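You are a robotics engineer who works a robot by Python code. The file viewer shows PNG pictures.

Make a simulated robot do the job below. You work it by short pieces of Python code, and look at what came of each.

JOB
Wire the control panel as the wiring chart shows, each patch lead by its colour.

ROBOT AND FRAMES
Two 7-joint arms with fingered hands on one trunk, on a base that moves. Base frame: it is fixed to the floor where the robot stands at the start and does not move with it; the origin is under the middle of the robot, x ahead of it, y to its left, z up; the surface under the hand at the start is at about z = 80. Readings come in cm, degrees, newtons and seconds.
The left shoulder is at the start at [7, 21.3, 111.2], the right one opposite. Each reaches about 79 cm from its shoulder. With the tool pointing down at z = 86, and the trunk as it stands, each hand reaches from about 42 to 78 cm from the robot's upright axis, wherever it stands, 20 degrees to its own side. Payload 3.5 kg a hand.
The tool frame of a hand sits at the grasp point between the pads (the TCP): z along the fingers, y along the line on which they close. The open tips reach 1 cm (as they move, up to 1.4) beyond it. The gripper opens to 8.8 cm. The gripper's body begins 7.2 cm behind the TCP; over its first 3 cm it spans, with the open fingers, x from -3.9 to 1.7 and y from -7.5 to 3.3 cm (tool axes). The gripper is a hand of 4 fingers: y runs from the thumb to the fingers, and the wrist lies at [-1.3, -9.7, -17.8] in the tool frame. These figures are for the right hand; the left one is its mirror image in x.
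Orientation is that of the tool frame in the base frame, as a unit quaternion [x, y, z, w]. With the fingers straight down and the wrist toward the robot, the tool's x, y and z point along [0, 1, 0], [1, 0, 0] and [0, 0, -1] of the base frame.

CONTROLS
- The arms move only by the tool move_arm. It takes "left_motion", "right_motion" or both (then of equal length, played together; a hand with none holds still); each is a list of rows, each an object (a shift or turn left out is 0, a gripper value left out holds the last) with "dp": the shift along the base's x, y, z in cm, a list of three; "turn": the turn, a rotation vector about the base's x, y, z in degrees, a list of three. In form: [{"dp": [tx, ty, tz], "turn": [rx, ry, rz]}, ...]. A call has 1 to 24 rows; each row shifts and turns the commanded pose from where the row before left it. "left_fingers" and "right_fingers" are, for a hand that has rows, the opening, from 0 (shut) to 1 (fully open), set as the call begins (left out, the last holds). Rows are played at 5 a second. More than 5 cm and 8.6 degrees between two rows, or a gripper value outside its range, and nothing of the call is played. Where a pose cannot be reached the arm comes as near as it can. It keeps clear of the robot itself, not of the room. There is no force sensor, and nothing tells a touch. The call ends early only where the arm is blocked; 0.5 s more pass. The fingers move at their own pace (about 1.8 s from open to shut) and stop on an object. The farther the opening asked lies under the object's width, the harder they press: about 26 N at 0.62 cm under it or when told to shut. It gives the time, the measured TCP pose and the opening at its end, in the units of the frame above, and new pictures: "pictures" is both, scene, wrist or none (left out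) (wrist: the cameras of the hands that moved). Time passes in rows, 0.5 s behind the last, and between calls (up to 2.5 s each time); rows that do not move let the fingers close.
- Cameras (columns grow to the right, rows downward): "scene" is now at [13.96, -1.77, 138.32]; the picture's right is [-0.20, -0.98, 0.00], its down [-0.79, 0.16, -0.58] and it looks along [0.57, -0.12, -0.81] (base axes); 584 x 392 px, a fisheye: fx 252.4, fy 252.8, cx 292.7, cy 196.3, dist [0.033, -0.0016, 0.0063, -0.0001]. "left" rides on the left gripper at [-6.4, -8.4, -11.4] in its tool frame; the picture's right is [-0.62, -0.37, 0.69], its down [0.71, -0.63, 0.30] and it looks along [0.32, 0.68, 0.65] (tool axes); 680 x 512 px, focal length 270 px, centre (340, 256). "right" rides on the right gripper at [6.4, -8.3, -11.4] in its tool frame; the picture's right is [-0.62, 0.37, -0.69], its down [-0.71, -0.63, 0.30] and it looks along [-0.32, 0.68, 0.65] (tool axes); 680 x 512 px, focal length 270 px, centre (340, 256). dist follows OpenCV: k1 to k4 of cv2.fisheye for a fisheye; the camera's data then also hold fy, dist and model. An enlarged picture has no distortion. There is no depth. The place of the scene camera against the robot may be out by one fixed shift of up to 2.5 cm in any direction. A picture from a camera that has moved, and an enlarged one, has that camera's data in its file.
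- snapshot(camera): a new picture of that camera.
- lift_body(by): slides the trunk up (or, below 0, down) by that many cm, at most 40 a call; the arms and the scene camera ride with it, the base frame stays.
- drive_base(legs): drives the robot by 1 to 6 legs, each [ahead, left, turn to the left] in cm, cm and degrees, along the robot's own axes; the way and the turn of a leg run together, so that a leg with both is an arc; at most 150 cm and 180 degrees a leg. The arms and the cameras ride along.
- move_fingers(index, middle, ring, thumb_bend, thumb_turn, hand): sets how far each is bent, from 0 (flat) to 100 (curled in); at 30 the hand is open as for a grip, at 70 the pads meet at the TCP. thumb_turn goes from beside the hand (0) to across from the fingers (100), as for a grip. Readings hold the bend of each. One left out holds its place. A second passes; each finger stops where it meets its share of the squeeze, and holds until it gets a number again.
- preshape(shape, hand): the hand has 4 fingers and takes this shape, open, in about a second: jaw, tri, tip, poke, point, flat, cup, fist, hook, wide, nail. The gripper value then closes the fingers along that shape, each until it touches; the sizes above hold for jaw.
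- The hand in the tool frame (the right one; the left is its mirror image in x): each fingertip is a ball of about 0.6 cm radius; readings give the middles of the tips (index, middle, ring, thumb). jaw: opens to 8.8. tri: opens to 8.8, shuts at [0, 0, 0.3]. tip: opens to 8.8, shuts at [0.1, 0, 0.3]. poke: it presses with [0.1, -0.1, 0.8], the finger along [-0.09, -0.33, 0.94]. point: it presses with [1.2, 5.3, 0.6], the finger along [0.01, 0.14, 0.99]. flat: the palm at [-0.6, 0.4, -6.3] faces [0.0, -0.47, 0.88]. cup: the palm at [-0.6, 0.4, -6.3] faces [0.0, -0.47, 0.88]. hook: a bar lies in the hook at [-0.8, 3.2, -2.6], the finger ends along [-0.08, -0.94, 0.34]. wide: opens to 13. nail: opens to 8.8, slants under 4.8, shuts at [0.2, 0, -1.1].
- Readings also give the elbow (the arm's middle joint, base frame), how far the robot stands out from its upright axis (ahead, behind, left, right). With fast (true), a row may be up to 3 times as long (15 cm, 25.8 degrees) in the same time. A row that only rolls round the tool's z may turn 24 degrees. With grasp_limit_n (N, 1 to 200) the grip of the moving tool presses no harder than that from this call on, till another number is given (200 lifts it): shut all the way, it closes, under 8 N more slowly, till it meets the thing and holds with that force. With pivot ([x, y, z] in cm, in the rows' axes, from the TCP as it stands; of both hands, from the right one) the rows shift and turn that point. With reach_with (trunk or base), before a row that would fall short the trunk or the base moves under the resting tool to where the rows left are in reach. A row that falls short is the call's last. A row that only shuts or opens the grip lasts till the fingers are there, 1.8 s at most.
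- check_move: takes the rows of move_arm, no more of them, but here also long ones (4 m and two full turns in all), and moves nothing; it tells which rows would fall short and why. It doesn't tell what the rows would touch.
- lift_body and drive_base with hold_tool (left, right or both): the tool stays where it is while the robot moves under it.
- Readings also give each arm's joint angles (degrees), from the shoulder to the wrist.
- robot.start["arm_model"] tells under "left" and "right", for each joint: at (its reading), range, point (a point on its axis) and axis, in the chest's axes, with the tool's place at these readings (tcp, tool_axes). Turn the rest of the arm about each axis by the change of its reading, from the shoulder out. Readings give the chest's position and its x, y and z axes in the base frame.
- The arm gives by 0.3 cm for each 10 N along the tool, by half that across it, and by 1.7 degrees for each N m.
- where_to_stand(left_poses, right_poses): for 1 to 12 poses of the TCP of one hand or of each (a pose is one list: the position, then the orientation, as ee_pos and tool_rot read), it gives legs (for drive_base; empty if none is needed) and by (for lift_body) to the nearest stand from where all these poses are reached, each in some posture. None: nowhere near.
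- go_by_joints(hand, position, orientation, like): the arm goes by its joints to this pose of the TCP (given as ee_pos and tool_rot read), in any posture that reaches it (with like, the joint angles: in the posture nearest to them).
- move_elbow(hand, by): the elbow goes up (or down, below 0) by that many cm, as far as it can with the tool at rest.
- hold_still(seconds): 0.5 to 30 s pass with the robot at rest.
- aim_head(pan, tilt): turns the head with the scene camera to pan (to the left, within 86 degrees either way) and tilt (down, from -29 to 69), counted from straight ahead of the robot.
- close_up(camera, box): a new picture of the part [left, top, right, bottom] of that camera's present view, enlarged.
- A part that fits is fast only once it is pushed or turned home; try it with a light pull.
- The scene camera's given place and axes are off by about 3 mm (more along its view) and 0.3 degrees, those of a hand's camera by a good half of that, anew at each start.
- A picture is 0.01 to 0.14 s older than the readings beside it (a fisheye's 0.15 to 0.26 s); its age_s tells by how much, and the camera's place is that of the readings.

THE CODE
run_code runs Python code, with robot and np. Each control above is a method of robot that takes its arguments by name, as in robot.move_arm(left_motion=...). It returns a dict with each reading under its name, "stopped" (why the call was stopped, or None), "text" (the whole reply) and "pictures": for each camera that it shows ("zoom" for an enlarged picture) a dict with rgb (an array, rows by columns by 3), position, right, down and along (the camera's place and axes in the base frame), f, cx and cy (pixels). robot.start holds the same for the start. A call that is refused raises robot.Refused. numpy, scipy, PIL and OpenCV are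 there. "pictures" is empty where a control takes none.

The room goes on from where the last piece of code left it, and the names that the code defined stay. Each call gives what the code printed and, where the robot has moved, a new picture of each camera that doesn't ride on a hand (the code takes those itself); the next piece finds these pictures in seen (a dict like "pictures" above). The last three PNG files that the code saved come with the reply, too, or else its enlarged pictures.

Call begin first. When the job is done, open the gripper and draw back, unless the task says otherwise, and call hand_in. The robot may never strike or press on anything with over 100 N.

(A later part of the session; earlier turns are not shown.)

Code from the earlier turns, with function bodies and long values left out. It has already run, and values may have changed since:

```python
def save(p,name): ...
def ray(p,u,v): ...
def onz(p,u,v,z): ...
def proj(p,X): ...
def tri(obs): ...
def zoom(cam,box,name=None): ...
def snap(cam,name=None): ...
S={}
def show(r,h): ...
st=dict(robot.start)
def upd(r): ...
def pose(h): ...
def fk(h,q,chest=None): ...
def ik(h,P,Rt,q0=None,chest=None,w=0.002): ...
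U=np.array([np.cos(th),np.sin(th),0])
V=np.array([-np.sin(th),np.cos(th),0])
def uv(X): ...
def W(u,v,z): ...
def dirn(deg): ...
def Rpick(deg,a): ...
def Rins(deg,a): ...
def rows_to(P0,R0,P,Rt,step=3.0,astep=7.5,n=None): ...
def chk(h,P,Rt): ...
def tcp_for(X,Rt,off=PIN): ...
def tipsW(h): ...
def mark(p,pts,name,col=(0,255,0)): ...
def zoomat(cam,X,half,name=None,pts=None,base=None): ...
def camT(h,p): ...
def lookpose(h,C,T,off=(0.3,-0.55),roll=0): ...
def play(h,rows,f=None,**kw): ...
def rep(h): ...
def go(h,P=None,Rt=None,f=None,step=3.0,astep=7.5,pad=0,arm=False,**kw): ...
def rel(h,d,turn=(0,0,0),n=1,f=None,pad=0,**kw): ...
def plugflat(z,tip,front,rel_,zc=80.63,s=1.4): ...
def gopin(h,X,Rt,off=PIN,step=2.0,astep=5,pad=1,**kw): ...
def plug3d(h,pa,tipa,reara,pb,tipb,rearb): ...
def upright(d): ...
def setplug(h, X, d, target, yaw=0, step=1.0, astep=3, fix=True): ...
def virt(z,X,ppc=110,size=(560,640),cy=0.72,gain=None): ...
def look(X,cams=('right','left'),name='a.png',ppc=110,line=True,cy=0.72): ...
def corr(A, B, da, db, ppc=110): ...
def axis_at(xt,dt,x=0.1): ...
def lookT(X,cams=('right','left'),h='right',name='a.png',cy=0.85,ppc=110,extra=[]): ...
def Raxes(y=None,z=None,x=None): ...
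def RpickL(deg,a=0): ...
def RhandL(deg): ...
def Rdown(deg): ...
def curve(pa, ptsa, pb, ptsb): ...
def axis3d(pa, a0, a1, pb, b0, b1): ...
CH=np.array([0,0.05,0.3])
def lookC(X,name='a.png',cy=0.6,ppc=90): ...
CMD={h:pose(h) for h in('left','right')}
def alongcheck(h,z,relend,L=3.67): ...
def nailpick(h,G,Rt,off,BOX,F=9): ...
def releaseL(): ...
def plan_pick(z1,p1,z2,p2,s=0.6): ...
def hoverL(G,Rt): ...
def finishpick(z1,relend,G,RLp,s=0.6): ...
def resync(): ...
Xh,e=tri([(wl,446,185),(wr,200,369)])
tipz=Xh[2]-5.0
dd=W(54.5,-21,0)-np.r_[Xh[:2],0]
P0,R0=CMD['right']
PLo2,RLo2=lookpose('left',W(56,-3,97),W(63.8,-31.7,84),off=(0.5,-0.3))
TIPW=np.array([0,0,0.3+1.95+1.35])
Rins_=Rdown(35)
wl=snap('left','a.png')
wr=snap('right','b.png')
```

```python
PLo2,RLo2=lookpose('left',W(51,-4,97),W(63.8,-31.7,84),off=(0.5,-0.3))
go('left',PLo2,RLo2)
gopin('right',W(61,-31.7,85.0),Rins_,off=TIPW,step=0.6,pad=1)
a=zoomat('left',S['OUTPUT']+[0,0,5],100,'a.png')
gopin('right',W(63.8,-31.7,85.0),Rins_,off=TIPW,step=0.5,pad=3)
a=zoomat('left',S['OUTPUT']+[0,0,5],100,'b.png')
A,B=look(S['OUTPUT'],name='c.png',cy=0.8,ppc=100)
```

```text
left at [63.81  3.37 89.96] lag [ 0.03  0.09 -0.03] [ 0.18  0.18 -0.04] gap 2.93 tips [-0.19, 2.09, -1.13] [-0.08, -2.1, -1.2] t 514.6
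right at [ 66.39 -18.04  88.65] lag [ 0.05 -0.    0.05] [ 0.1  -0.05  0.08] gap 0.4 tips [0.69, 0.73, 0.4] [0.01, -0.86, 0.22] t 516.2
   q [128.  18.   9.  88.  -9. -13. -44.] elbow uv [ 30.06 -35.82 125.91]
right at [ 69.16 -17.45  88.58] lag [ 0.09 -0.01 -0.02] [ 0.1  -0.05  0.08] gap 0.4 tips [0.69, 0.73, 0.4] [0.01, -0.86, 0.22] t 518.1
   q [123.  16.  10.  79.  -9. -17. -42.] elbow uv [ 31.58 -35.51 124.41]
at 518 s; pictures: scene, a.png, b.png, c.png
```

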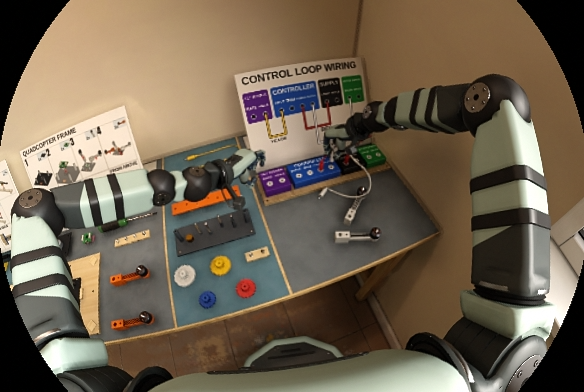

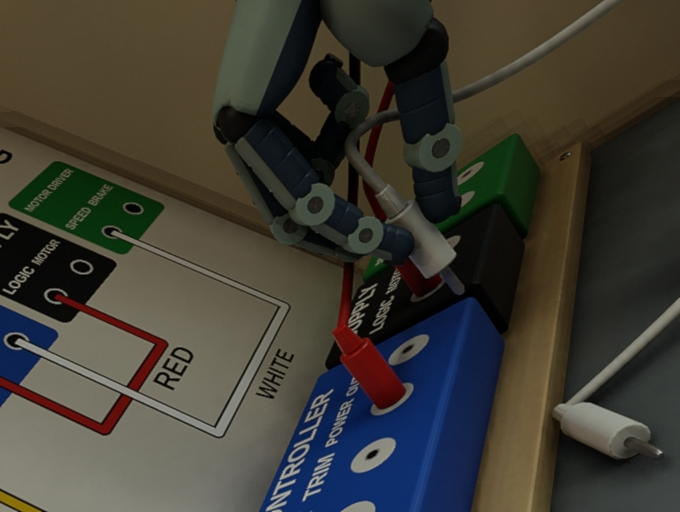

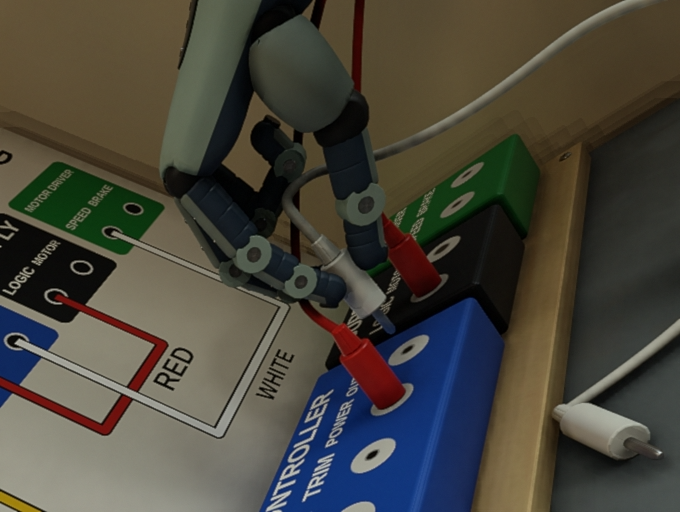

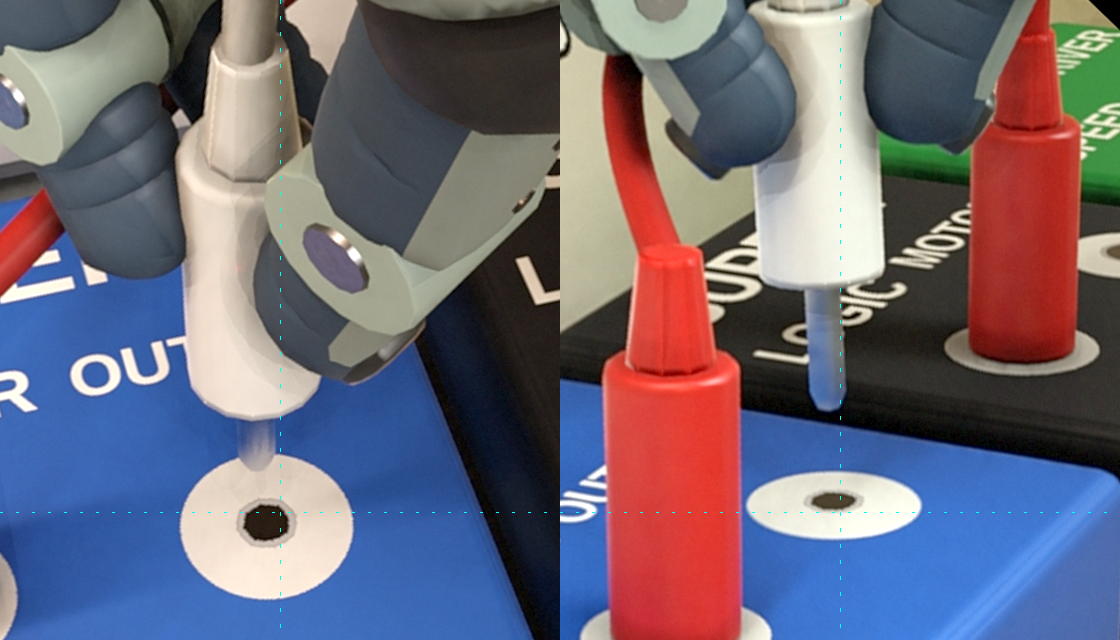

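```python
X,d,xt,dt=plug3d('right',A,(258,470),(247,55),B,(267,410),(255,5))
Hx,e=tri([(A,266,522),(B,274,501)]);print('hole',Hx,e)
c=corr(A,B,8,7,ppc=100)
setplug('right',X,d,X+c+[0,0,-0.7])
A,B=look(Hx,name='a.png',cy=0.85,ppc=110)
```

```text
tip [ 68.96 -17.19  85.13] uv [ 63.74 -31.43  85.13] [0.11, 0.11] dir [-0.03 -0.   -1.  ] tilt 1.7 cond 0.77 | tool tip [ 0.33 -0.02  3.46] dir [ 0.01 -0.03  1.  ] a 89.3
hole [ 68.97 -17.27  84.15] [0.08, 0.08]
corr [-0.03 -0.08]
right at [ 68.95 -17.51  87.92] lag [0.01 0.03 0.02] [-0.35  0.04 -0.03] gap 0.4 tips [0.69, 0.73, 0.4] [0.01, -0.86, 0.22] t 518.8
   q [123.  16.  10.  81. -10. -14. -43.] elbow uv [ 31.49 -35.22 124.07]
at 519 s; pictures: scene, a.png
```

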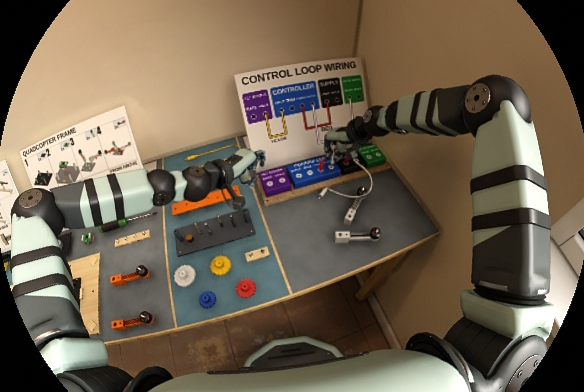

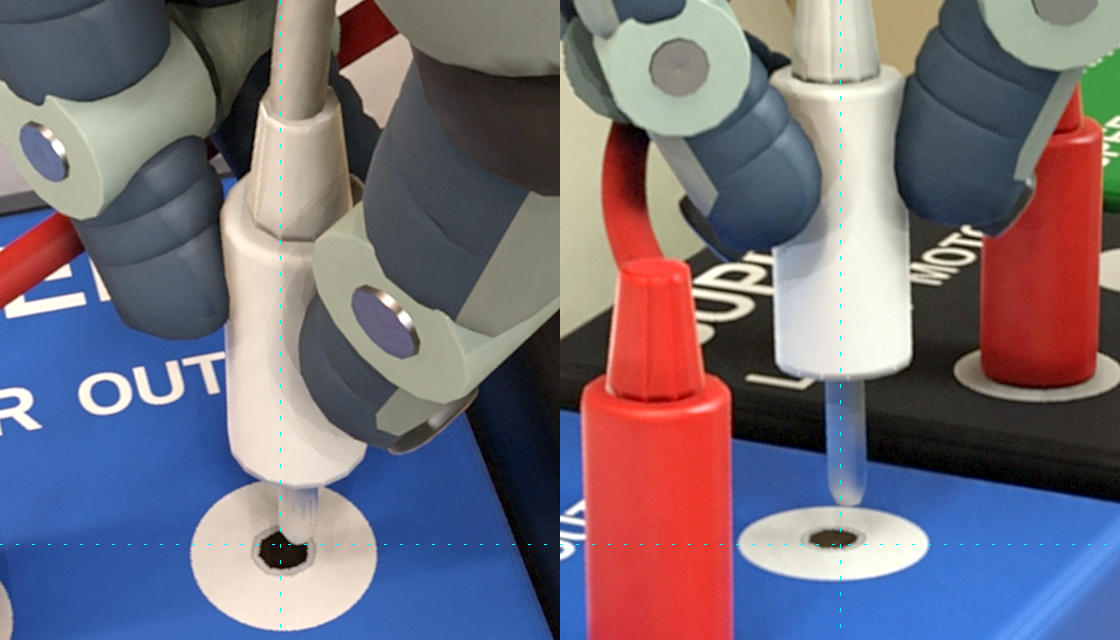

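```python
import inspect
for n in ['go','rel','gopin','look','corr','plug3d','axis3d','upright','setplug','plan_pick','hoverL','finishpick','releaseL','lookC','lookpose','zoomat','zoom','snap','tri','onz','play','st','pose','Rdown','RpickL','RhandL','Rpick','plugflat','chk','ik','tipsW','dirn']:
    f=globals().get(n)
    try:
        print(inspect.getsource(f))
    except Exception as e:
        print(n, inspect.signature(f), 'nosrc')
c=corr(A,B,-15,-11); print(c)
print(CMD['right'][0], st.keys() if isinstance(st,dict) else st)
```

```text
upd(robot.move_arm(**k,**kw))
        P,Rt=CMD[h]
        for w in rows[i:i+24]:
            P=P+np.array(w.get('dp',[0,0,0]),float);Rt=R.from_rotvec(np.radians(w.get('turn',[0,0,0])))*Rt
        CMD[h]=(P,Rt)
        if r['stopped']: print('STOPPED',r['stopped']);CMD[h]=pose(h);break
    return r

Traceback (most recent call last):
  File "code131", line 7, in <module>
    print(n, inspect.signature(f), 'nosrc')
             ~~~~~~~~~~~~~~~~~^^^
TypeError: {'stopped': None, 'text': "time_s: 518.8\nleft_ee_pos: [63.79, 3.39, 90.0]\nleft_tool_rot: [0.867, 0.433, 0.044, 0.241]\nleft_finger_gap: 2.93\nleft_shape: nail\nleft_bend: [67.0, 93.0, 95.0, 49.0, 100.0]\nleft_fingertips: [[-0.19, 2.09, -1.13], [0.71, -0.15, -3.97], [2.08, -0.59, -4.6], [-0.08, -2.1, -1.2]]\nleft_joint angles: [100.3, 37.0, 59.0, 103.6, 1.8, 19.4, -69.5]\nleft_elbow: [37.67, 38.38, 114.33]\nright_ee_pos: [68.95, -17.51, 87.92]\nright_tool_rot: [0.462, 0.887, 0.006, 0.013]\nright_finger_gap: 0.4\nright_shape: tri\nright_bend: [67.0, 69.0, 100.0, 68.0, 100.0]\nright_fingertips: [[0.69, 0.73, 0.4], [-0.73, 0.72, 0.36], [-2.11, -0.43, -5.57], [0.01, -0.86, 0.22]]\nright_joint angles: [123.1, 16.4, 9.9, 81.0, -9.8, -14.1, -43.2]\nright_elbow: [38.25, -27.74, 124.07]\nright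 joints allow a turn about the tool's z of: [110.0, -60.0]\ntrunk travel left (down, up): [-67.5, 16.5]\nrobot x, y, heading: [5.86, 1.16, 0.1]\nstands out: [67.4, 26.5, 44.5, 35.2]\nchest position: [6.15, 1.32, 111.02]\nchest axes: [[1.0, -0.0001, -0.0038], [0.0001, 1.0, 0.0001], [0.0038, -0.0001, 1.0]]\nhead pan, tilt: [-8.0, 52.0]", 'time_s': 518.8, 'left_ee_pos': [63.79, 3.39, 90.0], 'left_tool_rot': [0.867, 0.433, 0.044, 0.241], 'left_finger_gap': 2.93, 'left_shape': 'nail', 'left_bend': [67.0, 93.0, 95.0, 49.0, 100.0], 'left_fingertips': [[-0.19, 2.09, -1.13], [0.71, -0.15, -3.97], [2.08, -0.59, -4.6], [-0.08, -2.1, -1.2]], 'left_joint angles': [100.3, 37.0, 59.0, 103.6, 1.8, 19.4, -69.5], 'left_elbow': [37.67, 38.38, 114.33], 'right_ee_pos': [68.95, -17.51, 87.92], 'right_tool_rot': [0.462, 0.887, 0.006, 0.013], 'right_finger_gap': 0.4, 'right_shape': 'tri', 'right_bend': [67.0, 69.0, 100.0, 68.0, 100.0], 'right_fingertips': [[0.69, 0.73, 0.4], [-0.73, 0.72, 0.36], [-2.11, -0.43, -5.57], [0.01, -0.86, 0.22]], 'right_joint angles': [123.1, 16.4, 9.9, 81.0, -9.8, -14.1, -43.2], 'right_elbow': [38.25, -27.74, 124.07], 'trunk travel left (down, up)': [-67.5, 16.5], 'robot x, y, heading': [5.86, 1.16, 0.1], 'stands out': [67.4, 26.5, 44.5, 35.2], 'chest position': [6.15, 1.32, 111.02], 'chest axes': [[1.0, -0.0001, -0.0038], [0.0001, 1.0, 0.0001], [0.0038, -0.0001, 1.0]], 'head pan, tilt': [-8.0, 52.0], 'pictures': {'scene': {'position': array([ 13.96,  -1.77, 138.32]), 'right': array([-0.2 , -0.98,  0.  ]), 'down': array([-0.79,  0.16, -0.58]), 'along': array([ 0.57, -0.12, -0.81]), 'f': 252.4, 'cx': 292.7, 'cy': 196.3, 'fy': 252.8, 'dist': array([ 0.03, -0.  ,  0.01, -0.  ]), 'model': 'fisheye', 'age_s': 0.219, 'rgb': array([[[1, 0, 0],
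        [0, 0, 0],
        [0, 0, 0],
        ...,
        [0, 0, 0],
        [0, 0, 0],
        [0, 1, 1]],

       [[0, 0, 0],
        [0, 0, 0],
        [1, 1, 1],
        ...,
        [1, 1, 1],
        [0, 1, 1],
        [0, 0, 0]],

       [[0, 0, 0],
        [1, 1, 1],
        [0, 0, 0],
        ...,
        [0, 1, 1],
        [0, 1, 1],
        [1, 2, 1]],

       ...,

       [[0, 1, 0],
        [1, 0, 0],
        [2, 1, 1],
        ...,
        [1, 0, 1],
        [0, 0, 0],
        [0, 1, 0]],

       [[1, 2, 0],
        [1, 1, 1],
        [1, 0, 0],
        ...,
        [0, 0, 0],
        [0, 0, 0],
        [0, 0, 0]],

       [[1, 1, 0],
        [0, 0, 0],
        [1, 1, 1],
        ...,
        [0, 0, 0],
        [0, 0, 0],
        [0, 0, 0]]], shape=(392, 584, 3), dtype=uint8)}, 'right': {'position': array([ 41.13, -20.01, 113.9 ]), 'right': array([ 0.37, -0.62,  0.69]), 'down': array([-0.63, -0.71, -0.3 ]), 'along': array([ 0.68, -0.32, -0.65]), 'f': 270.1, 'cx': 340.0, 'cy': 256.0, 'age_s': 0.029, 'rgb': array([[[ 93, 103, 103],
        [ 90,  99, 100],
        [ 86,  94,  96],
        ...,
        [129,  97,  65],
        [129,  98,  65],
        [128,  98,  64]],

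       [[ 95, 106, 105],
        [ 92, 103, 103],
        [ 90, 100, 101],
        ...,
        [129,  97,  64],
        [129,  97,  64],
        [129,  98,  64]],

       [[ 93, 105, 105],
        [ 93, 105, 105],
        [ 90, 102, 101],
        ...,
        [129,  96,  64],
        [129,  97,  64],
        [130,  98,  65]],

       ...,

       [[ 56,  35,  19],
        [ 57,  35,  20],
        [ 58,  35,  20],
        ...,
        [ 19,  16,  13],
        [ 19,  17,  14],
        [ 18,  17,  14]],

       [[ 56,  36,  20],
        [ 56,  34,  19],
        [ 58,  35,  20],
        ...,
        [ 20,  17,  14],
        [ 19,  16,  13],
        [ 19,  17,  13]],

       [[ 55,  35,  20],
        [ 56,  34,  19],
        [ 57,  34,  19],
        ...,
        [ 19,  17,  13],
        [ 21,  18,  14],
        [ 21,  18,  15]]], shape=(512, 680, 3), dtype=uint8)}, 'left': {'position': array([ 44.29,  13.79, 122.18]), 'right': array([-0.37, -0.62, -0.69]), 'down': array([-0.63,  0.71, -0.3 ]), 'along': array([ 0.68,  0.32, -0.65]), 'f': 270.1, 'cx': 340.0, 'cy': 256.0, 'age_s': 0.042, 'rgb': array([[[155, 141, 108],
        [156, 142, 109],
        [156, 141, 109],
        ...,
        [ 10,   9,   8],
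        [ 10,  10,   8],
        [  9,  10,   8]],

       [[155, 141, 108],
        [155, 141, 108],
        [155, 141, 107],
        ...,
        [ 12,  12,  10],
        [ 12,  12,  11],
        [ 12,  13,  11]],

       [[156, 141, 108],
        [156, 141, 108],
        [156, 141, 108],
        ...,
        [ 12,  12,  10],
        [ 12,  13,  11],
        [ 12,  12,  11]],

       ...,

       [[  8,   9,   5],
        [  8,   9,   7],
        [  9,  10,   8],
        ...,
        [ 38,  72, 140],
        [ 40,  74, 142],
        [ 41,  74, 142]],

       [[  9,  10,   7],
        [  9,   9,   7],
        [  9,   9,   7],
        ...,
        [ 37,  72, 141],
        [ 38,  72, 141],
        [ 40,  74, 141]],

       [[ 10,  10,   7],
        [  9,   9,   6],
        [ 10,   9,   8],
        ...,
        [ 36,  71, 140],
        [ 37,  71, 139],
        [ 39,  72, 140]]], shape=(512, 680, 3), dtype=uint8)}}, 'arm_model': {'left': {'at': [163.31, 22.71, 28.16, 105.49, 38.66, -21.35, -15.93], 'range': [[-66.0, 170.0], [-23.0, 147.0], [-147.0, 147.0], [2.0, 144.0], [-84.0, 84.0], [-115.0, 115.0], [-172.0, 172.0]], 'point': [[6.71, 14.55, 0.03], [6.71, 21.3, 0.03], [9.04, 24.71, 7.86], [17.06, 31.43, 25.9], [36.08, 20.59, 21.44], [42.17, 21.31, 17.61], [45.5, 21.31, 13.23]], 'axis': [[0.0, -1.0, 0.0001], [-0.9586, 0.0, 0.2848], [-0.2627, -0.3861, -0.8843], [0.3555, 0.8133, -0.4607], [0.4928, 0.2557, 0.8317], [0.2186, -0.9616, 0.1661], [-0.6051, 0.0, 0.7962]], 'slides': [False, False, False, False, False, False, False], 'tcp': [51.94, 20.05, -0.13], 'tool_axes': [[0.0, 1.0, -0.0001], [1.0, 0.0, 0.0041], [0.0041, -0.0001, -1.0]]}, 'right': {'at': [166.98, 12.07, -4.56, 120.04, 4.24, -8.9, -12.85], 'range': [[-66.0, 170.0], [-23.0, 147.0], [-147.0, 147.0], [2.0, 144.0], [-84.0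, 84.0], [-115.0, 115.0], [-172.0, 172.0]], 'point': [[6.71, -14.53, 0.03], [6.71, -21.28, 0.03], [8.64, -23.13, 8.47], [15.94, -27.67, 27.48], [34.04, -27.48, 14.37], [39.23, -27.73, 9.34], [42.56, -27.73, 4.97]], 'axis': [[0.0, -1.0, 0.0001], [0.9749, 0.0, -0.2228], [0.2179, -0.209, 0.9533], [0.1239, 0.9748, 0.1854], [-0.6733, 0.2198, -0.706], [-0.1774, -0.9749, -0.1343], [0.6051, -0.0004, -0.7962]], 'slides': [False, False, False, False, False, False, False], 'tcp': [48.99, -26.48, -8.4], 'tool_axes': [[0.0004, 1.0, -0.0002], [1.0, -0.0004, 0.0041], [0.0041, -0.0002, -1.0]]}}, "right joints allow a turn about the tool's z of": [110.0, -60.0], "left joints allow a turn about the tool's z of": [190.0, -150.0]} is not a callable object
at 519 s; pictures: none, as the robot has not moved
```

```python
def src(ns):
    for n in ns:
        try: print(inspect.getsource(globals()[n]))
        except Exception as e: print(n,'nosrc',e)
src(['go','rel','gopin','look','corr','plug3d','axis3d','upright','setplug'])
```

```text
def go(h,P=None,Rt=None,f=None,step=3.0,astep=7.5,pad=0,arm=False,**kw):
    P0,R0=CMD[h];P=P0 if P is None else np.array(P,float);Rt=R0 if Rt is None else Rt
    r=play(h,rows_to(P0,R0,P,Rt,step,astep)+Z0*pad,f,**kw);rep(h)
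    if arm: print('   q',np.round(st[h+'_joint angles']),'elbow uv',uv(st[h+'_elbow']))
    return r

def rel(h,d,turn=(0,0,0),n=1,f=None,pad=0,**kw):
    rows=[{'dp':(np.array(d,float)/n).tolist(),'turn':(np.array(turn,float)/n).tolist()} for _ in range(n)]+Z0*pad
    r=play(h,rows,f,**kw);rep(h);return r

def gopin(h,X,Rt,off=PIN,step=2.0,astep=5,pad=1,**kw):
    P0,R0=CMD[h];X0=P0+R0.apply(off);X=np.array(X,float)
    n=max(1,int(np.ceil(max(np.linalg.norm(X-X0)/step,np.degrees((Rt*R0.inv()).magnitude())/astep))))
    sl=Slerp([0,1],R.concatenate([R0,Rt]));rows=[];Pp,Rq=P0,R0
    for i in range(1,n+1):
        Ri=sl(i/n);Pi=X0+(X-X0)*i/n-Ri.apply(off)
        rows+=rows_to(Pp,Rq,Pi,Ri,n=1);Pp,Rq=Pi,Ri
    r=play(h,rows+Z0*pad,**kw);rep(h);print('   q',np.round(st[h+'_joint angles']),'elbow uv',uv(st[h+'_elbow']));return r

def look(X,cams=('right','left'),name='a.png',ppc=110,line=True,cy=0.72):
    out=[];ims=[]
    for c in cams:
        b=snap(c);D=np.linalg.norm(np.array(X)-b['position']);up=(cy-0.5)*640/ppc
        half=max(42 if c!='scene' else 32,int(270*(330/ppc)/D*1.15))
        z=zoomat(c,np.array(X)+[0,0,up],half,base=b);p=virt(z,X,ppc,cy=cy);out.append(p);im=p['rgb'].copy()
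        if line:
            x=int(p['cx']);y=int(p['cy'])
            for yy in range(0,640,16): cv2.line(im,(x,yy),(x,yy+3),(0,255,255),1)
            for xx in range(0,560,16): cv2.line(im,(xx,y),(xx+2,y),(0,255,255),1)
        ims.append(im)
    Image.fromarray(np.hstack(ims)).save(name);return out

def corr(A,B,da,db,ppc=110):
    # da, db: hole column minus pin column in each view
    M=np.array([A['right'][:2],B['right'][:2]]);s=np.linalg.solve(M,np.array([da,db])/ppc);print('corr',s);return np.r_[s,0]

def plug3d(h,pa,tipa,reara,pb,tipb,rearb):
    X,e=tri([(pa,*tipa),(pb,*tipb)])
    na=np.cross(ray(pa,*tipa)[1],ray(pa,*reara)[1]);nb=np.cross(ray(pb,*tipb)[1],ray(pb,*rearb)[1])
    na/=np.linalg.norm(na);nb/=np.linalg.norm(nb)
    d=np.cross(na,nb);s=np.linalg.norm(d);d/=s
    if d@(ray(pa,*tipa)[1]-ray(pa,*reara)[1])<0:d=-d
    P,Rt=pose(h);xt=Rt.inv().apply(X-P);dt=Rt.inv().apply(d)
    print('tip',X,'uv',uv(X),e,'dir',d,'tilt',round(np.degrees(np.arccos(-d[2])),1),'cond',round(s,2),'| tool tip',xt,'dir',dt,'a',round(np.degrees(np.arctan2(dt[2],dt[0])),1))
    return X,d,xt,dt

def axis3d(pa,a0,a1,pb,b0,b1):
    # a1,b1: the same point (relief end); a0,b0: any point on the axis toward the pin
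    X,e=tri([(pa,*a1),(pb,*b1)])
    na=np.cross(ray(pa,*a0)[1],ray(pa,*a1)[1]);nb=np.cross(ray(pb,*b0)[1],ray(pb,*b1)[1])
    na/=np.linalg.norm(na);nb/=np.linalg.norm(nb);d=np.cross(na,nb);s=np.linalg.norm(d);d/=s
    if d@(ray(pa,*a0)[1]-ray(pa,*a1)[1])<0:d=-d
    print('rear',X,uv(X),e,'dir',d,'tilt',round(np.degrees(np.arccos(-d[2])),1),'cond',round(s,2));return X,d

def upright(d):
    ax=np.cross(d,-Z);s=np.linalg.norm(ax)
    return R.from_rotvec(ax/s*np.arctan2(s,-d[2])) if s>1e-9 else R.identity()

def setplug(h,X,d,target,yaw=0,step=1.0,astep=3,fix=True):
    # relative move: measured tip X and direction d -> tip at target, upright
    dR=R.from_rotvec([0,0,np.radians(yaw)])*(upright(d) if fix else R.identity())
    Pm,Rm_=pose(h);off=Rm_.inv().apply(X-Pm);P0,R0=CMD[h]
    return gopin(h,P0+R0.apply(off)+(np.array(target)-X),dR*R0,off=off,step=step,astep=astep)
at 519 s; pictures: none, as the robot has not moved
```

```python
c=corr(A,B,-15,-11)
RH=CMD['right'][1];xR=RH.apply([1,0,0]);yR=RH.apply([0,1,0])
rel('right',c+[0,0,-0.12],n=2,pad=1)
A,B=look(Hx,cy=0.85,ppc=110)
```

```text
corr [0.02 0.14]
right at [ 68.98 -17.46  87.75] lag [ 0.01 -0.06 -0.03] [-0.3   0.14 -0.03] gap 0.4 tips [0.69, 0.73, 0.4] [0.01, -0.86, 0.22] t 519.4
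at 519 s; pictures: scene, a.png
```

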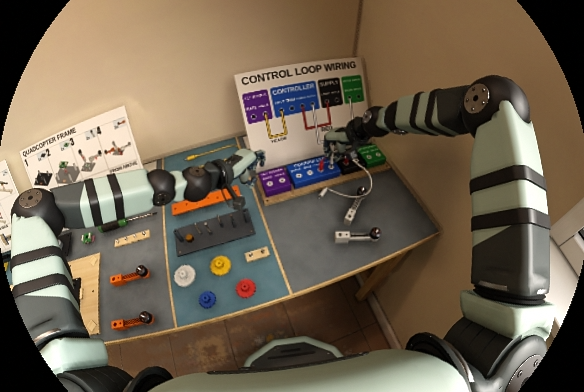

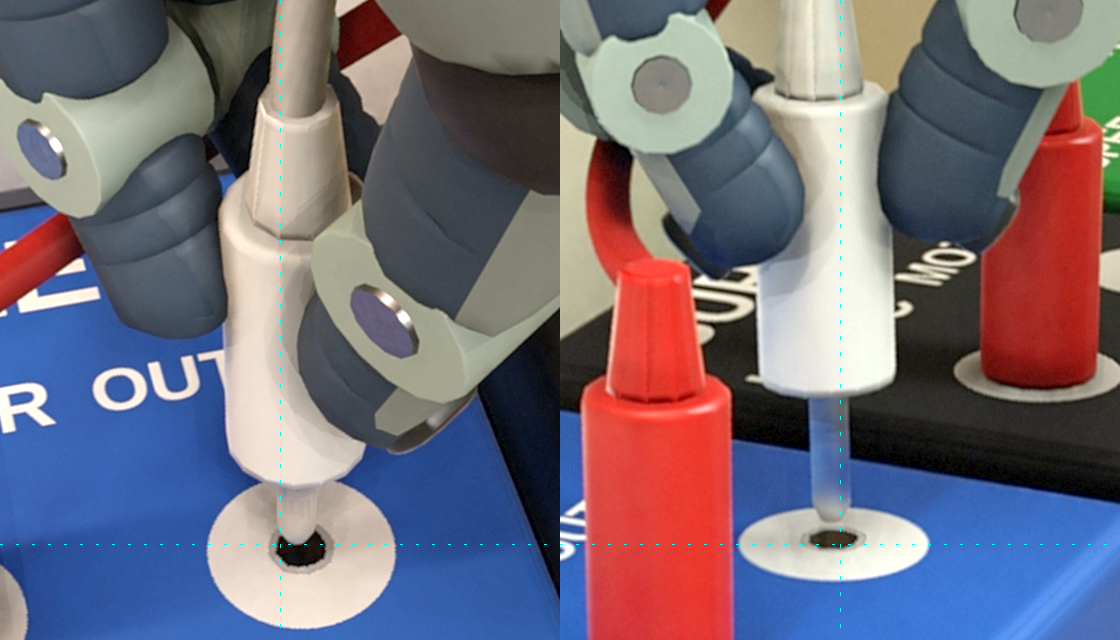

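```python
rel('right',corr(A,B,2,0)*0.5+[0,0,-0.3],n=2,pad=1)
rel('right',[0,0,-0.3],n=2,pad=1)
rel('right',[0,0,-0.3],n=2,pad=1)
A,B=look(Hx,cy=0.85,ppc=110)
```

```text
corr [ 0.01 -0.02]
right at [ 69.01 -17.48  87.46] lag [ 0.04 -0.07 -0.02] [-0.3   0.14 -0.03] gap 0.4 tips [0.69, 0.73, 0.4] [0.01, -0.86, 0.22] t 520.1
right at [ 68.94 -17.34  87.31] lag [-0.03  0.07  0.13] [-0.35  0.04 -0.03] gap 0.4 tips [0.69, 0.73, 0.4] [0.01, -0.86, 0.22] t 520.8
right at [ 69.01 -17.44  87.13] lag [ 0.04 -0.03  0.25] [-0.35  0.04 -0.03] gap 0.4 tips [0.69, 0.73, 0.4] [0.01, -0.86, 0.22] t 521.5
at 522 s; pictures: scene, a.png
```

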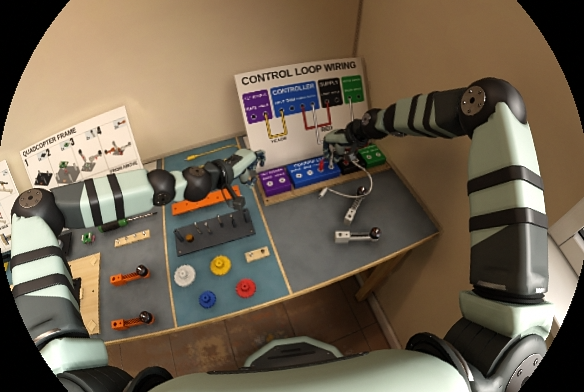

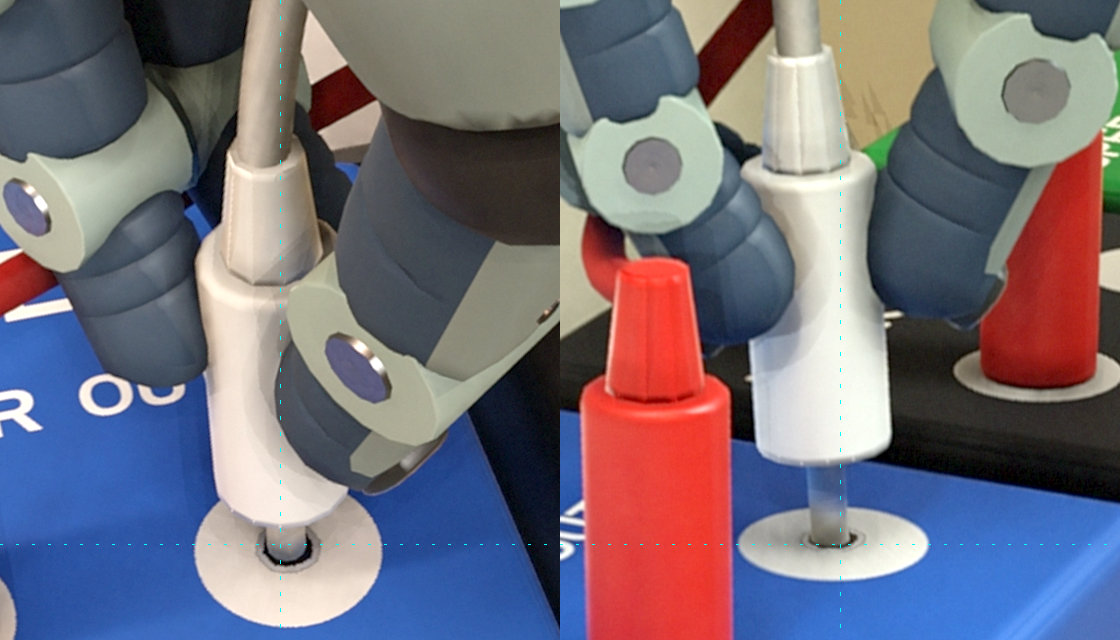

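```python
c=corr(A,B,13,19)
rel('right',c+[0,0,-0.1],n=2,pad=1)
rel('right',[0,0,-0.25]-0.03*yR,n=2,pad=1)
A,B=look(Hx,cy=0.85,ppc=110)
```

```text
corr [-0.13 -0.11]
right at [ 68.84 -17.47  87.04] lag [-0.    0.05  0.26] [-0.35  0.04  0.07] gap 0.4 tips [0.69, 0.73, 0.4] [0.01, -0.86, 0.22] t 522.3
right at [ 68.92 -17.41  86.77] lag [0.1  0.13 0.24] [-0.36 -0.21  0.07] gap 0.41 tips [0.69, 0.73, 0.4] [0.01, -0.86, 0.22] t 523.3
at 523 s; pictures: scene, a.png
```

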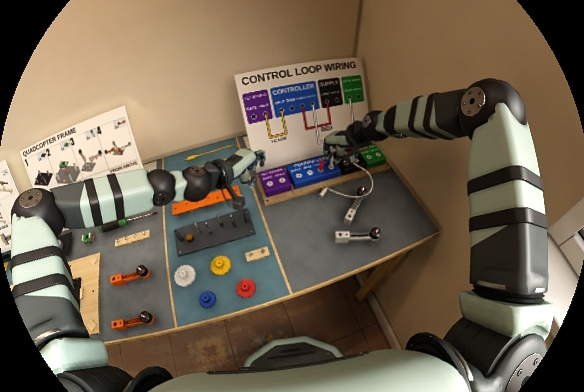

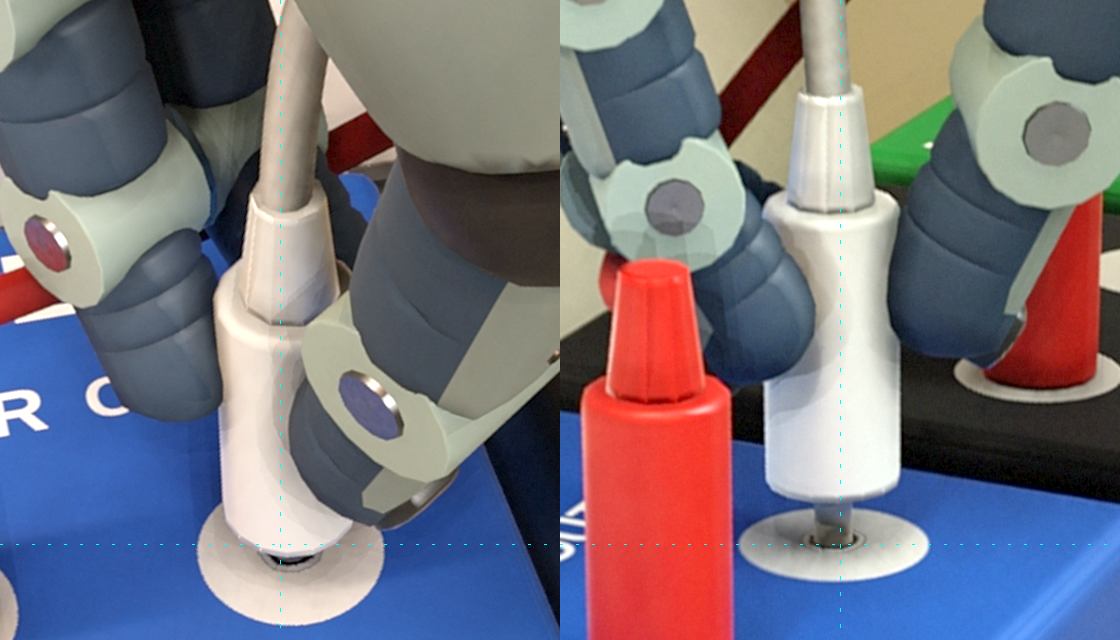

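```python
rel('right',[0,0,-0.3]-0.03*yR,n=2,pad=1)
rel('right',[0,0,-0.3]-0.04*yR,n=2,pad=1)
A,B=look(Hx,cy=0.85,ppc=110)
```

```text
right at [ 68.77 -17.33  86.61] lag [-0.02  0.23  0.38] [-0.36 -0.21  0.22] gap 0.41 tips [0.69, 0.73, 0.4] [0.01, -0.86, 0.22] t 524.0
right at [ 68.93 -17.37  86.49] lag [0.17 0.21 0.56] [-0.26 -0.52  0.07] gap 0.42 tips [0.69, 0.73, 0.4] [0.01, -0.86, 0.22] t 524.6
at 525 s; pictures: scene, a.png
```

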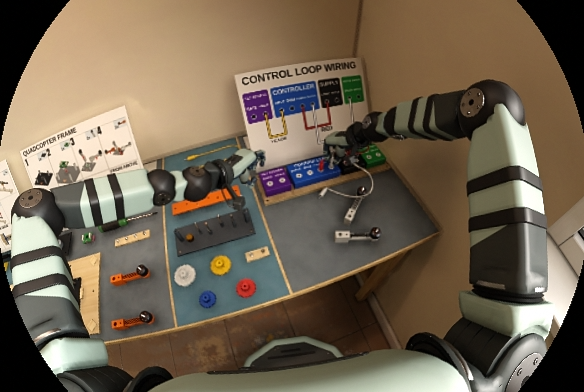

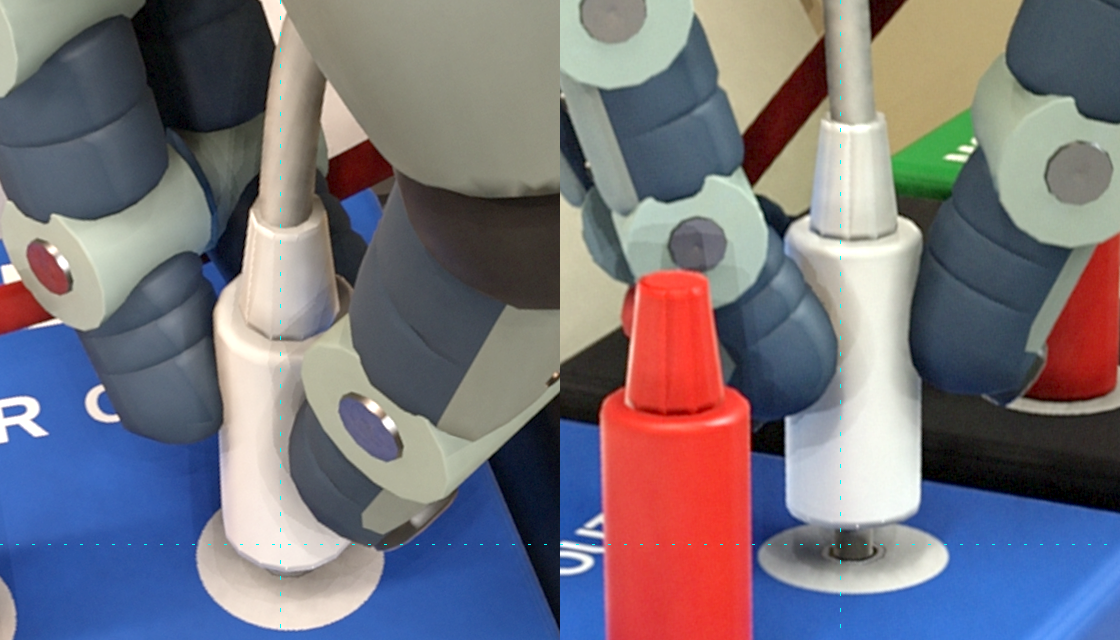

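```python
rel('right',[0,0,0],n=3,f=0.025,grasp_limit_n=11)
rel('right',[0,0,-0.3]-0.05*yR,n=2,pad=1)
A,B=look(Hx,cy=0.85,ppc=110)
```

```text
right at [ 68.86 -17.48  86.57] lag [0.1  0.1  0.64] [-0.16 -0.32  0.33] gap 0.43 tips [0.69, 0.73, 0.4] [0.01, -0.86, 0.22] t 525.7
right at [ 68.93 -17.48  86.24] lag [0.21 0.13 0.61] [-0.16 -0.58  0.33] gap 0.29 tips [0.77, 0.81, 0.36] [0.01, -0.86, 0.22] t 526.8
at 527 s; pictures: scene, a.png
```

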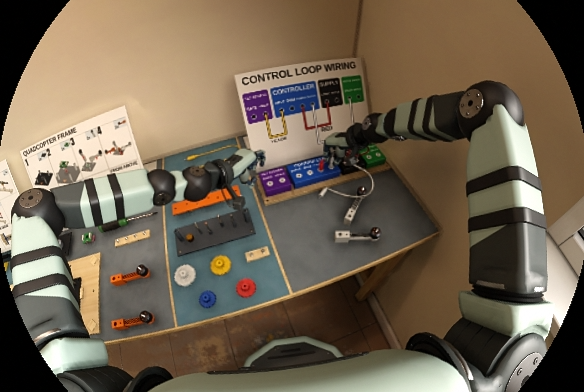

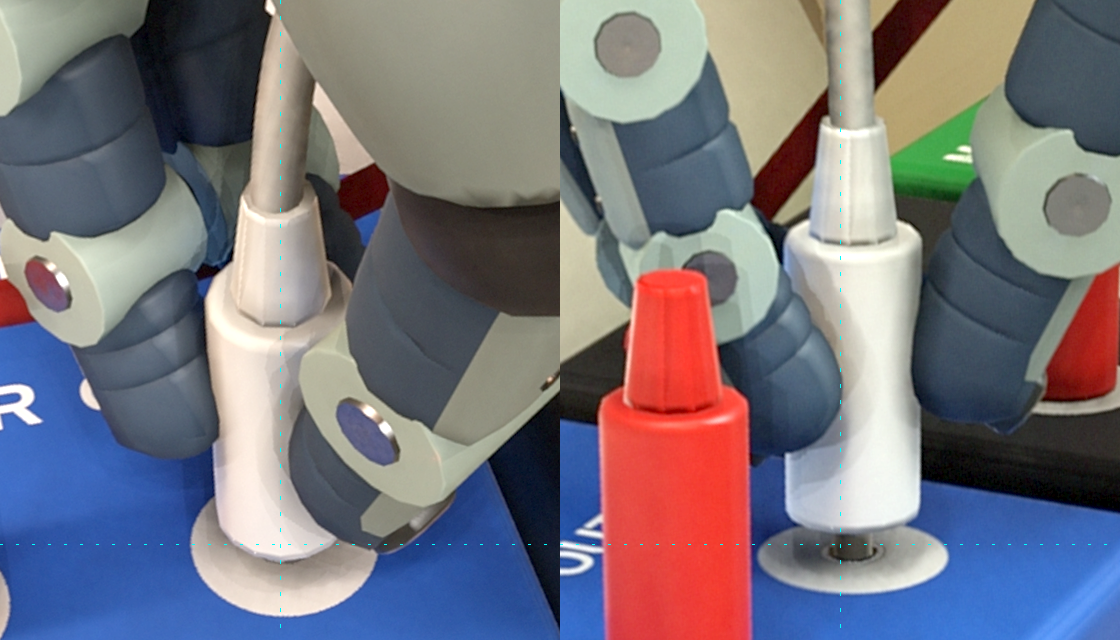

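```python
rel('right',np.array([0,0,0.6])+0.15*yR,n=2,pad=1,grasp_limit_n=7)
rel('right',[0,0,0],n=4,f=0.105)
A,B=look(Hx,cy=0.85,ppc=110)
```

```text
right at [ 68.89 -17.5   86.31] lag [0.05 0.02 0.08] [-0.15 -0.06  0.23] gap 0.22 tips [0.77, 0.81, 0.36] [0.01, -0.9, 0.28] t 527.9
right at [ 68.86 -17.54  86.26] lag [ 0.02 -0.02  0.03] [-0.2   0.09 -0.03] gap 0.86 tips [0.65, 1.09, 0.27] [0.0, -1.13, 0.31] t 529.6
at 530 s; pictures: scene, a.png
```

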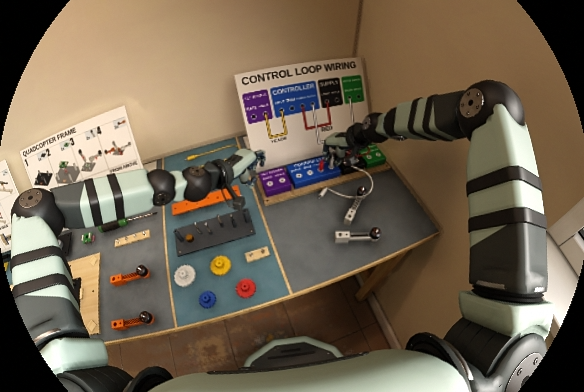

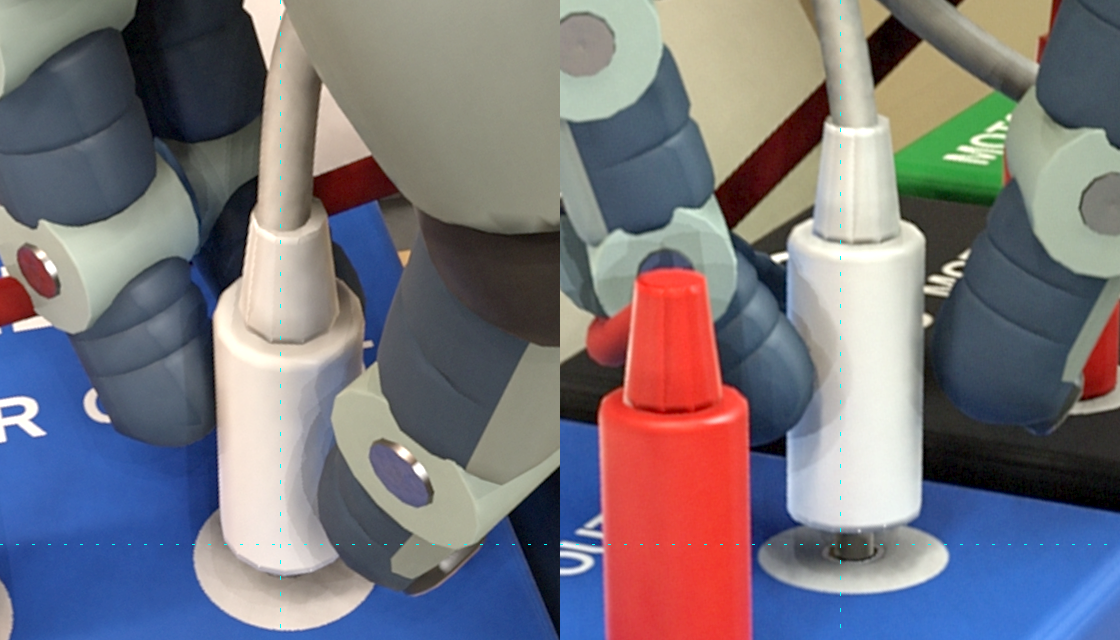

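```python
rel('right',[0,0,1.68],n=4,pad=1)
rel('right',[0,0,0],n=6,f=0.028,grasp_limit_n=4)
A,B=look(Hx,cy=0.85,ppc=110)
```

```text
right at [ 68.8  -17.62  87.86] lag [-0.04 -0.1  -0.05] [-0.3   0.14 -0.03] gap 0.73 tips [0.68, 1.06, 0.48] [0.0, -1.13, 0.31] t 531.0
right at [ 68.8  -17.63  87.87] lag [-0.04 -0.11 -0.04] [-0.3   0.14 -0.03] gap 0.55 tips [0.83, 0.85, 0.29] [0.0, -0.6, 0.05] t 532.6
at 533 s; pictures: scene, a.png
```

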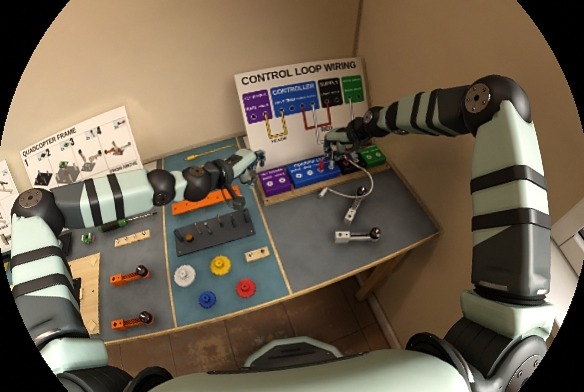

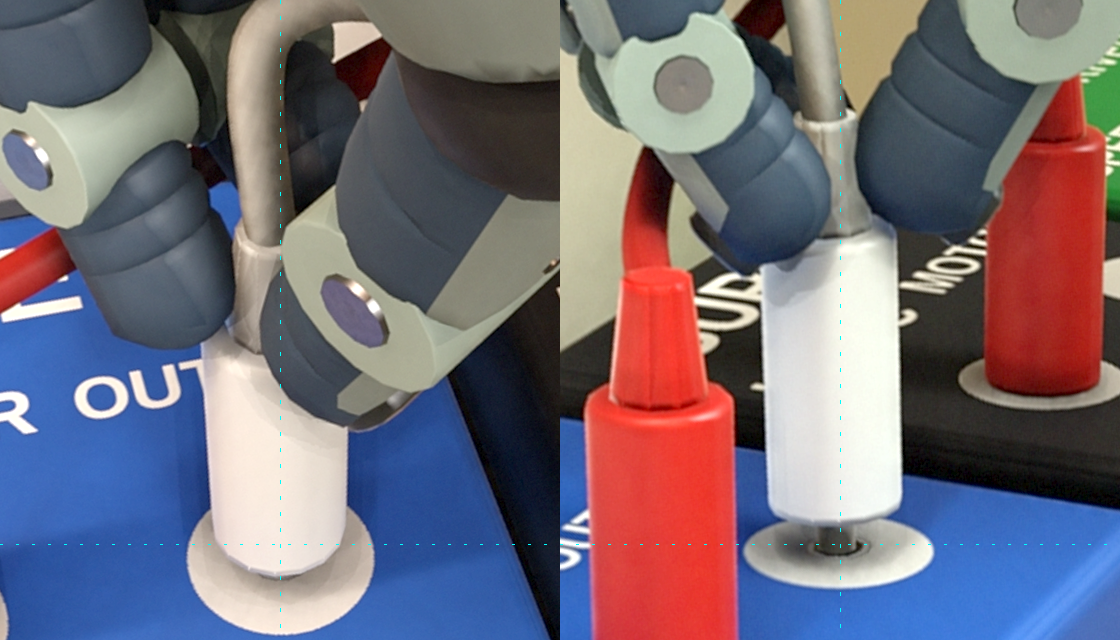

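```python
rel('right',corr(A,B,6,5)+[0,0,-0.45]-0.03*yR,n=2,pad=1)
rel('right',[0,0,-0.45]-0.06*yR,n=2,pad=1,f=0.028,grasp_limit_n=8)
A,B=look(Hx,cy=0.85,ppc=110)
```

```text
corr [-0.02 -0.05]
right at [ 68.83 -17.49  87.89] lag [0.03 0.1  0.43] [-0.31 -0.37  0.07] gap 0.57 tips [0.83, 0.85, 0.29] [0.0, -0.6, 0.05] t 533.4
right at [ 68.88 -17.43  87.67] lag [0.13 0.2  0.66] [-0.05 -0.37  0.23] gap 0.24 tips [0.67, 0.75, 0.29] [-0.03, -0.46, 0.22] t 534.5
at 534 s; pictures: scene, a.png
```

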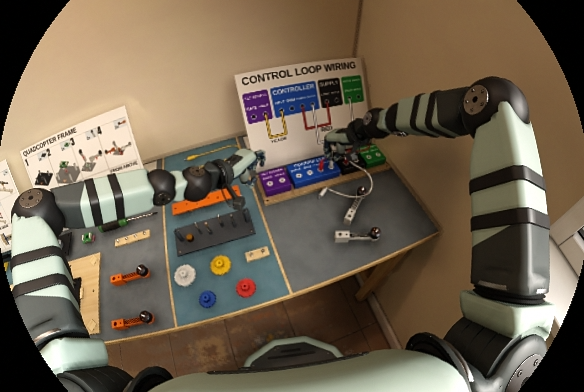

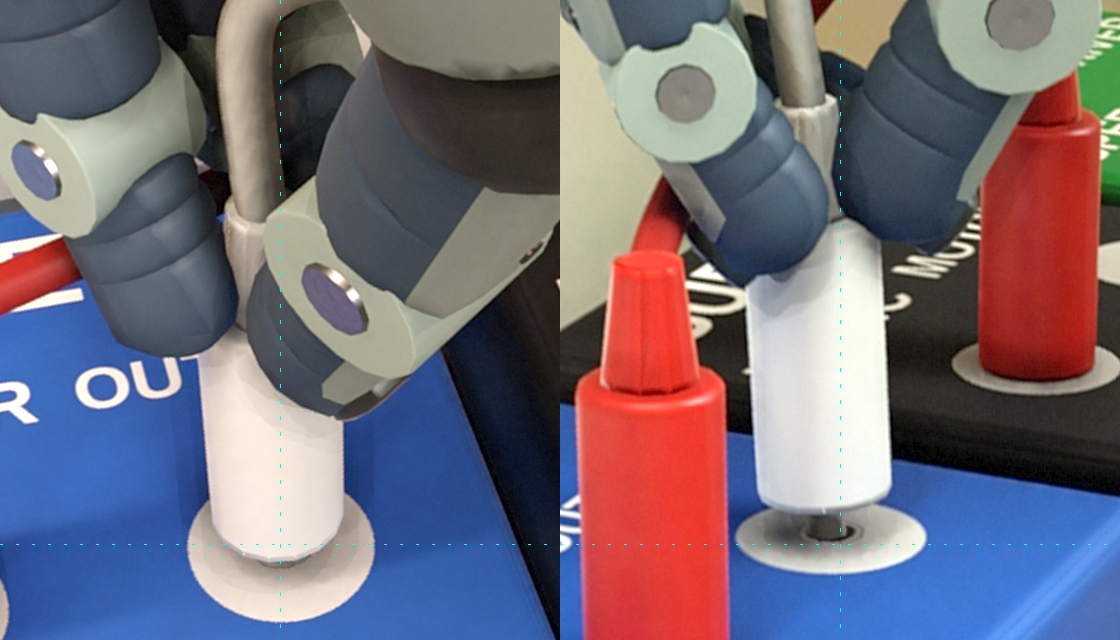

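```python
rel('right',corr(A,B,20,24)+[0,0,-0.1],n=2,pad=1)
rel('right',[0,0,-0.35]-0.06*yR,n=2,pad=1)
A,B=look(Hx,cy=0.85,ppc=110)
```

```text
corr [-0.14 -0.18]
right at [ 68.74 -17.66  87.54] lag [0.13 0.15 0.63] [ 0.05 -0.43  0.23] gap 0.26 tips [0.83, 0.6, 0.27] [-0.03, -0.46, 0.22] t 535.6
right at [ 68.69 -17.58  87.13] lag [0.13 0.26 0.57] [ 0.05 -0.43  0.23] gap 0.2 tips [0.7, 0.69, 0.44] [0.05, -0.68, 0.16] t 536.7
at 537 s; pictures: scene, a.png
```

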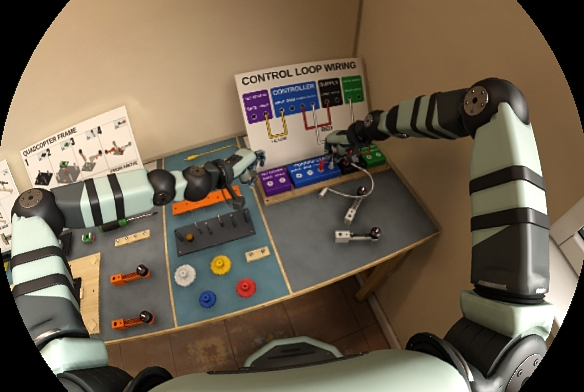

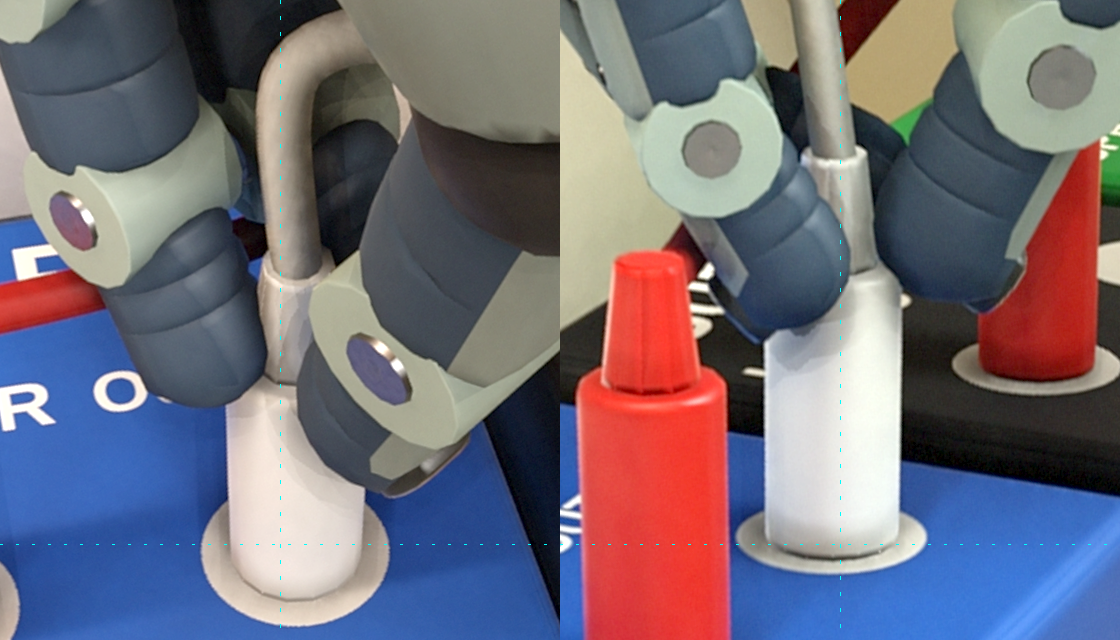

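```python
rel('right',[0,0,-0.15],n=1,pad=1)
rel('right',np.array([0,0,0.72])+0.12*yR,n=2,pad=1,f=0.028,grasp_limit_n=4)
rel('right',[0,0,0.3],n=2,pad=1)
A,B=look(Hx,cy=0.85,ppc=110)
```

```text
right at [ 68.7  -17.58  87.12] lag [0.14 0.26 0.71] [ 0.04 -0.68  0.49] gap 0.17 tips [0.85, 0.76, 0.43] [0.05, -0.68, 0.16] t 537.2
right at [ 68.83 -17.65  87.32] lag [0.17 0.12 0.19] [-0.2  -0.17  0.23] gap 0.13 tips [0.77, 0.82, 0.27] [0.05, -0.68, 0.16] t 538.0
right at [ 68.78 -17.75  87.41] lag [ 0.12  0.02 -0.02] [-0.35  0.04  0.07] gap 0.14 tips [0.77, 0.82, 0.27] [0.05, -0.68, 0.16] t 538.9
at 539 s; pictures: scene, a.png
```

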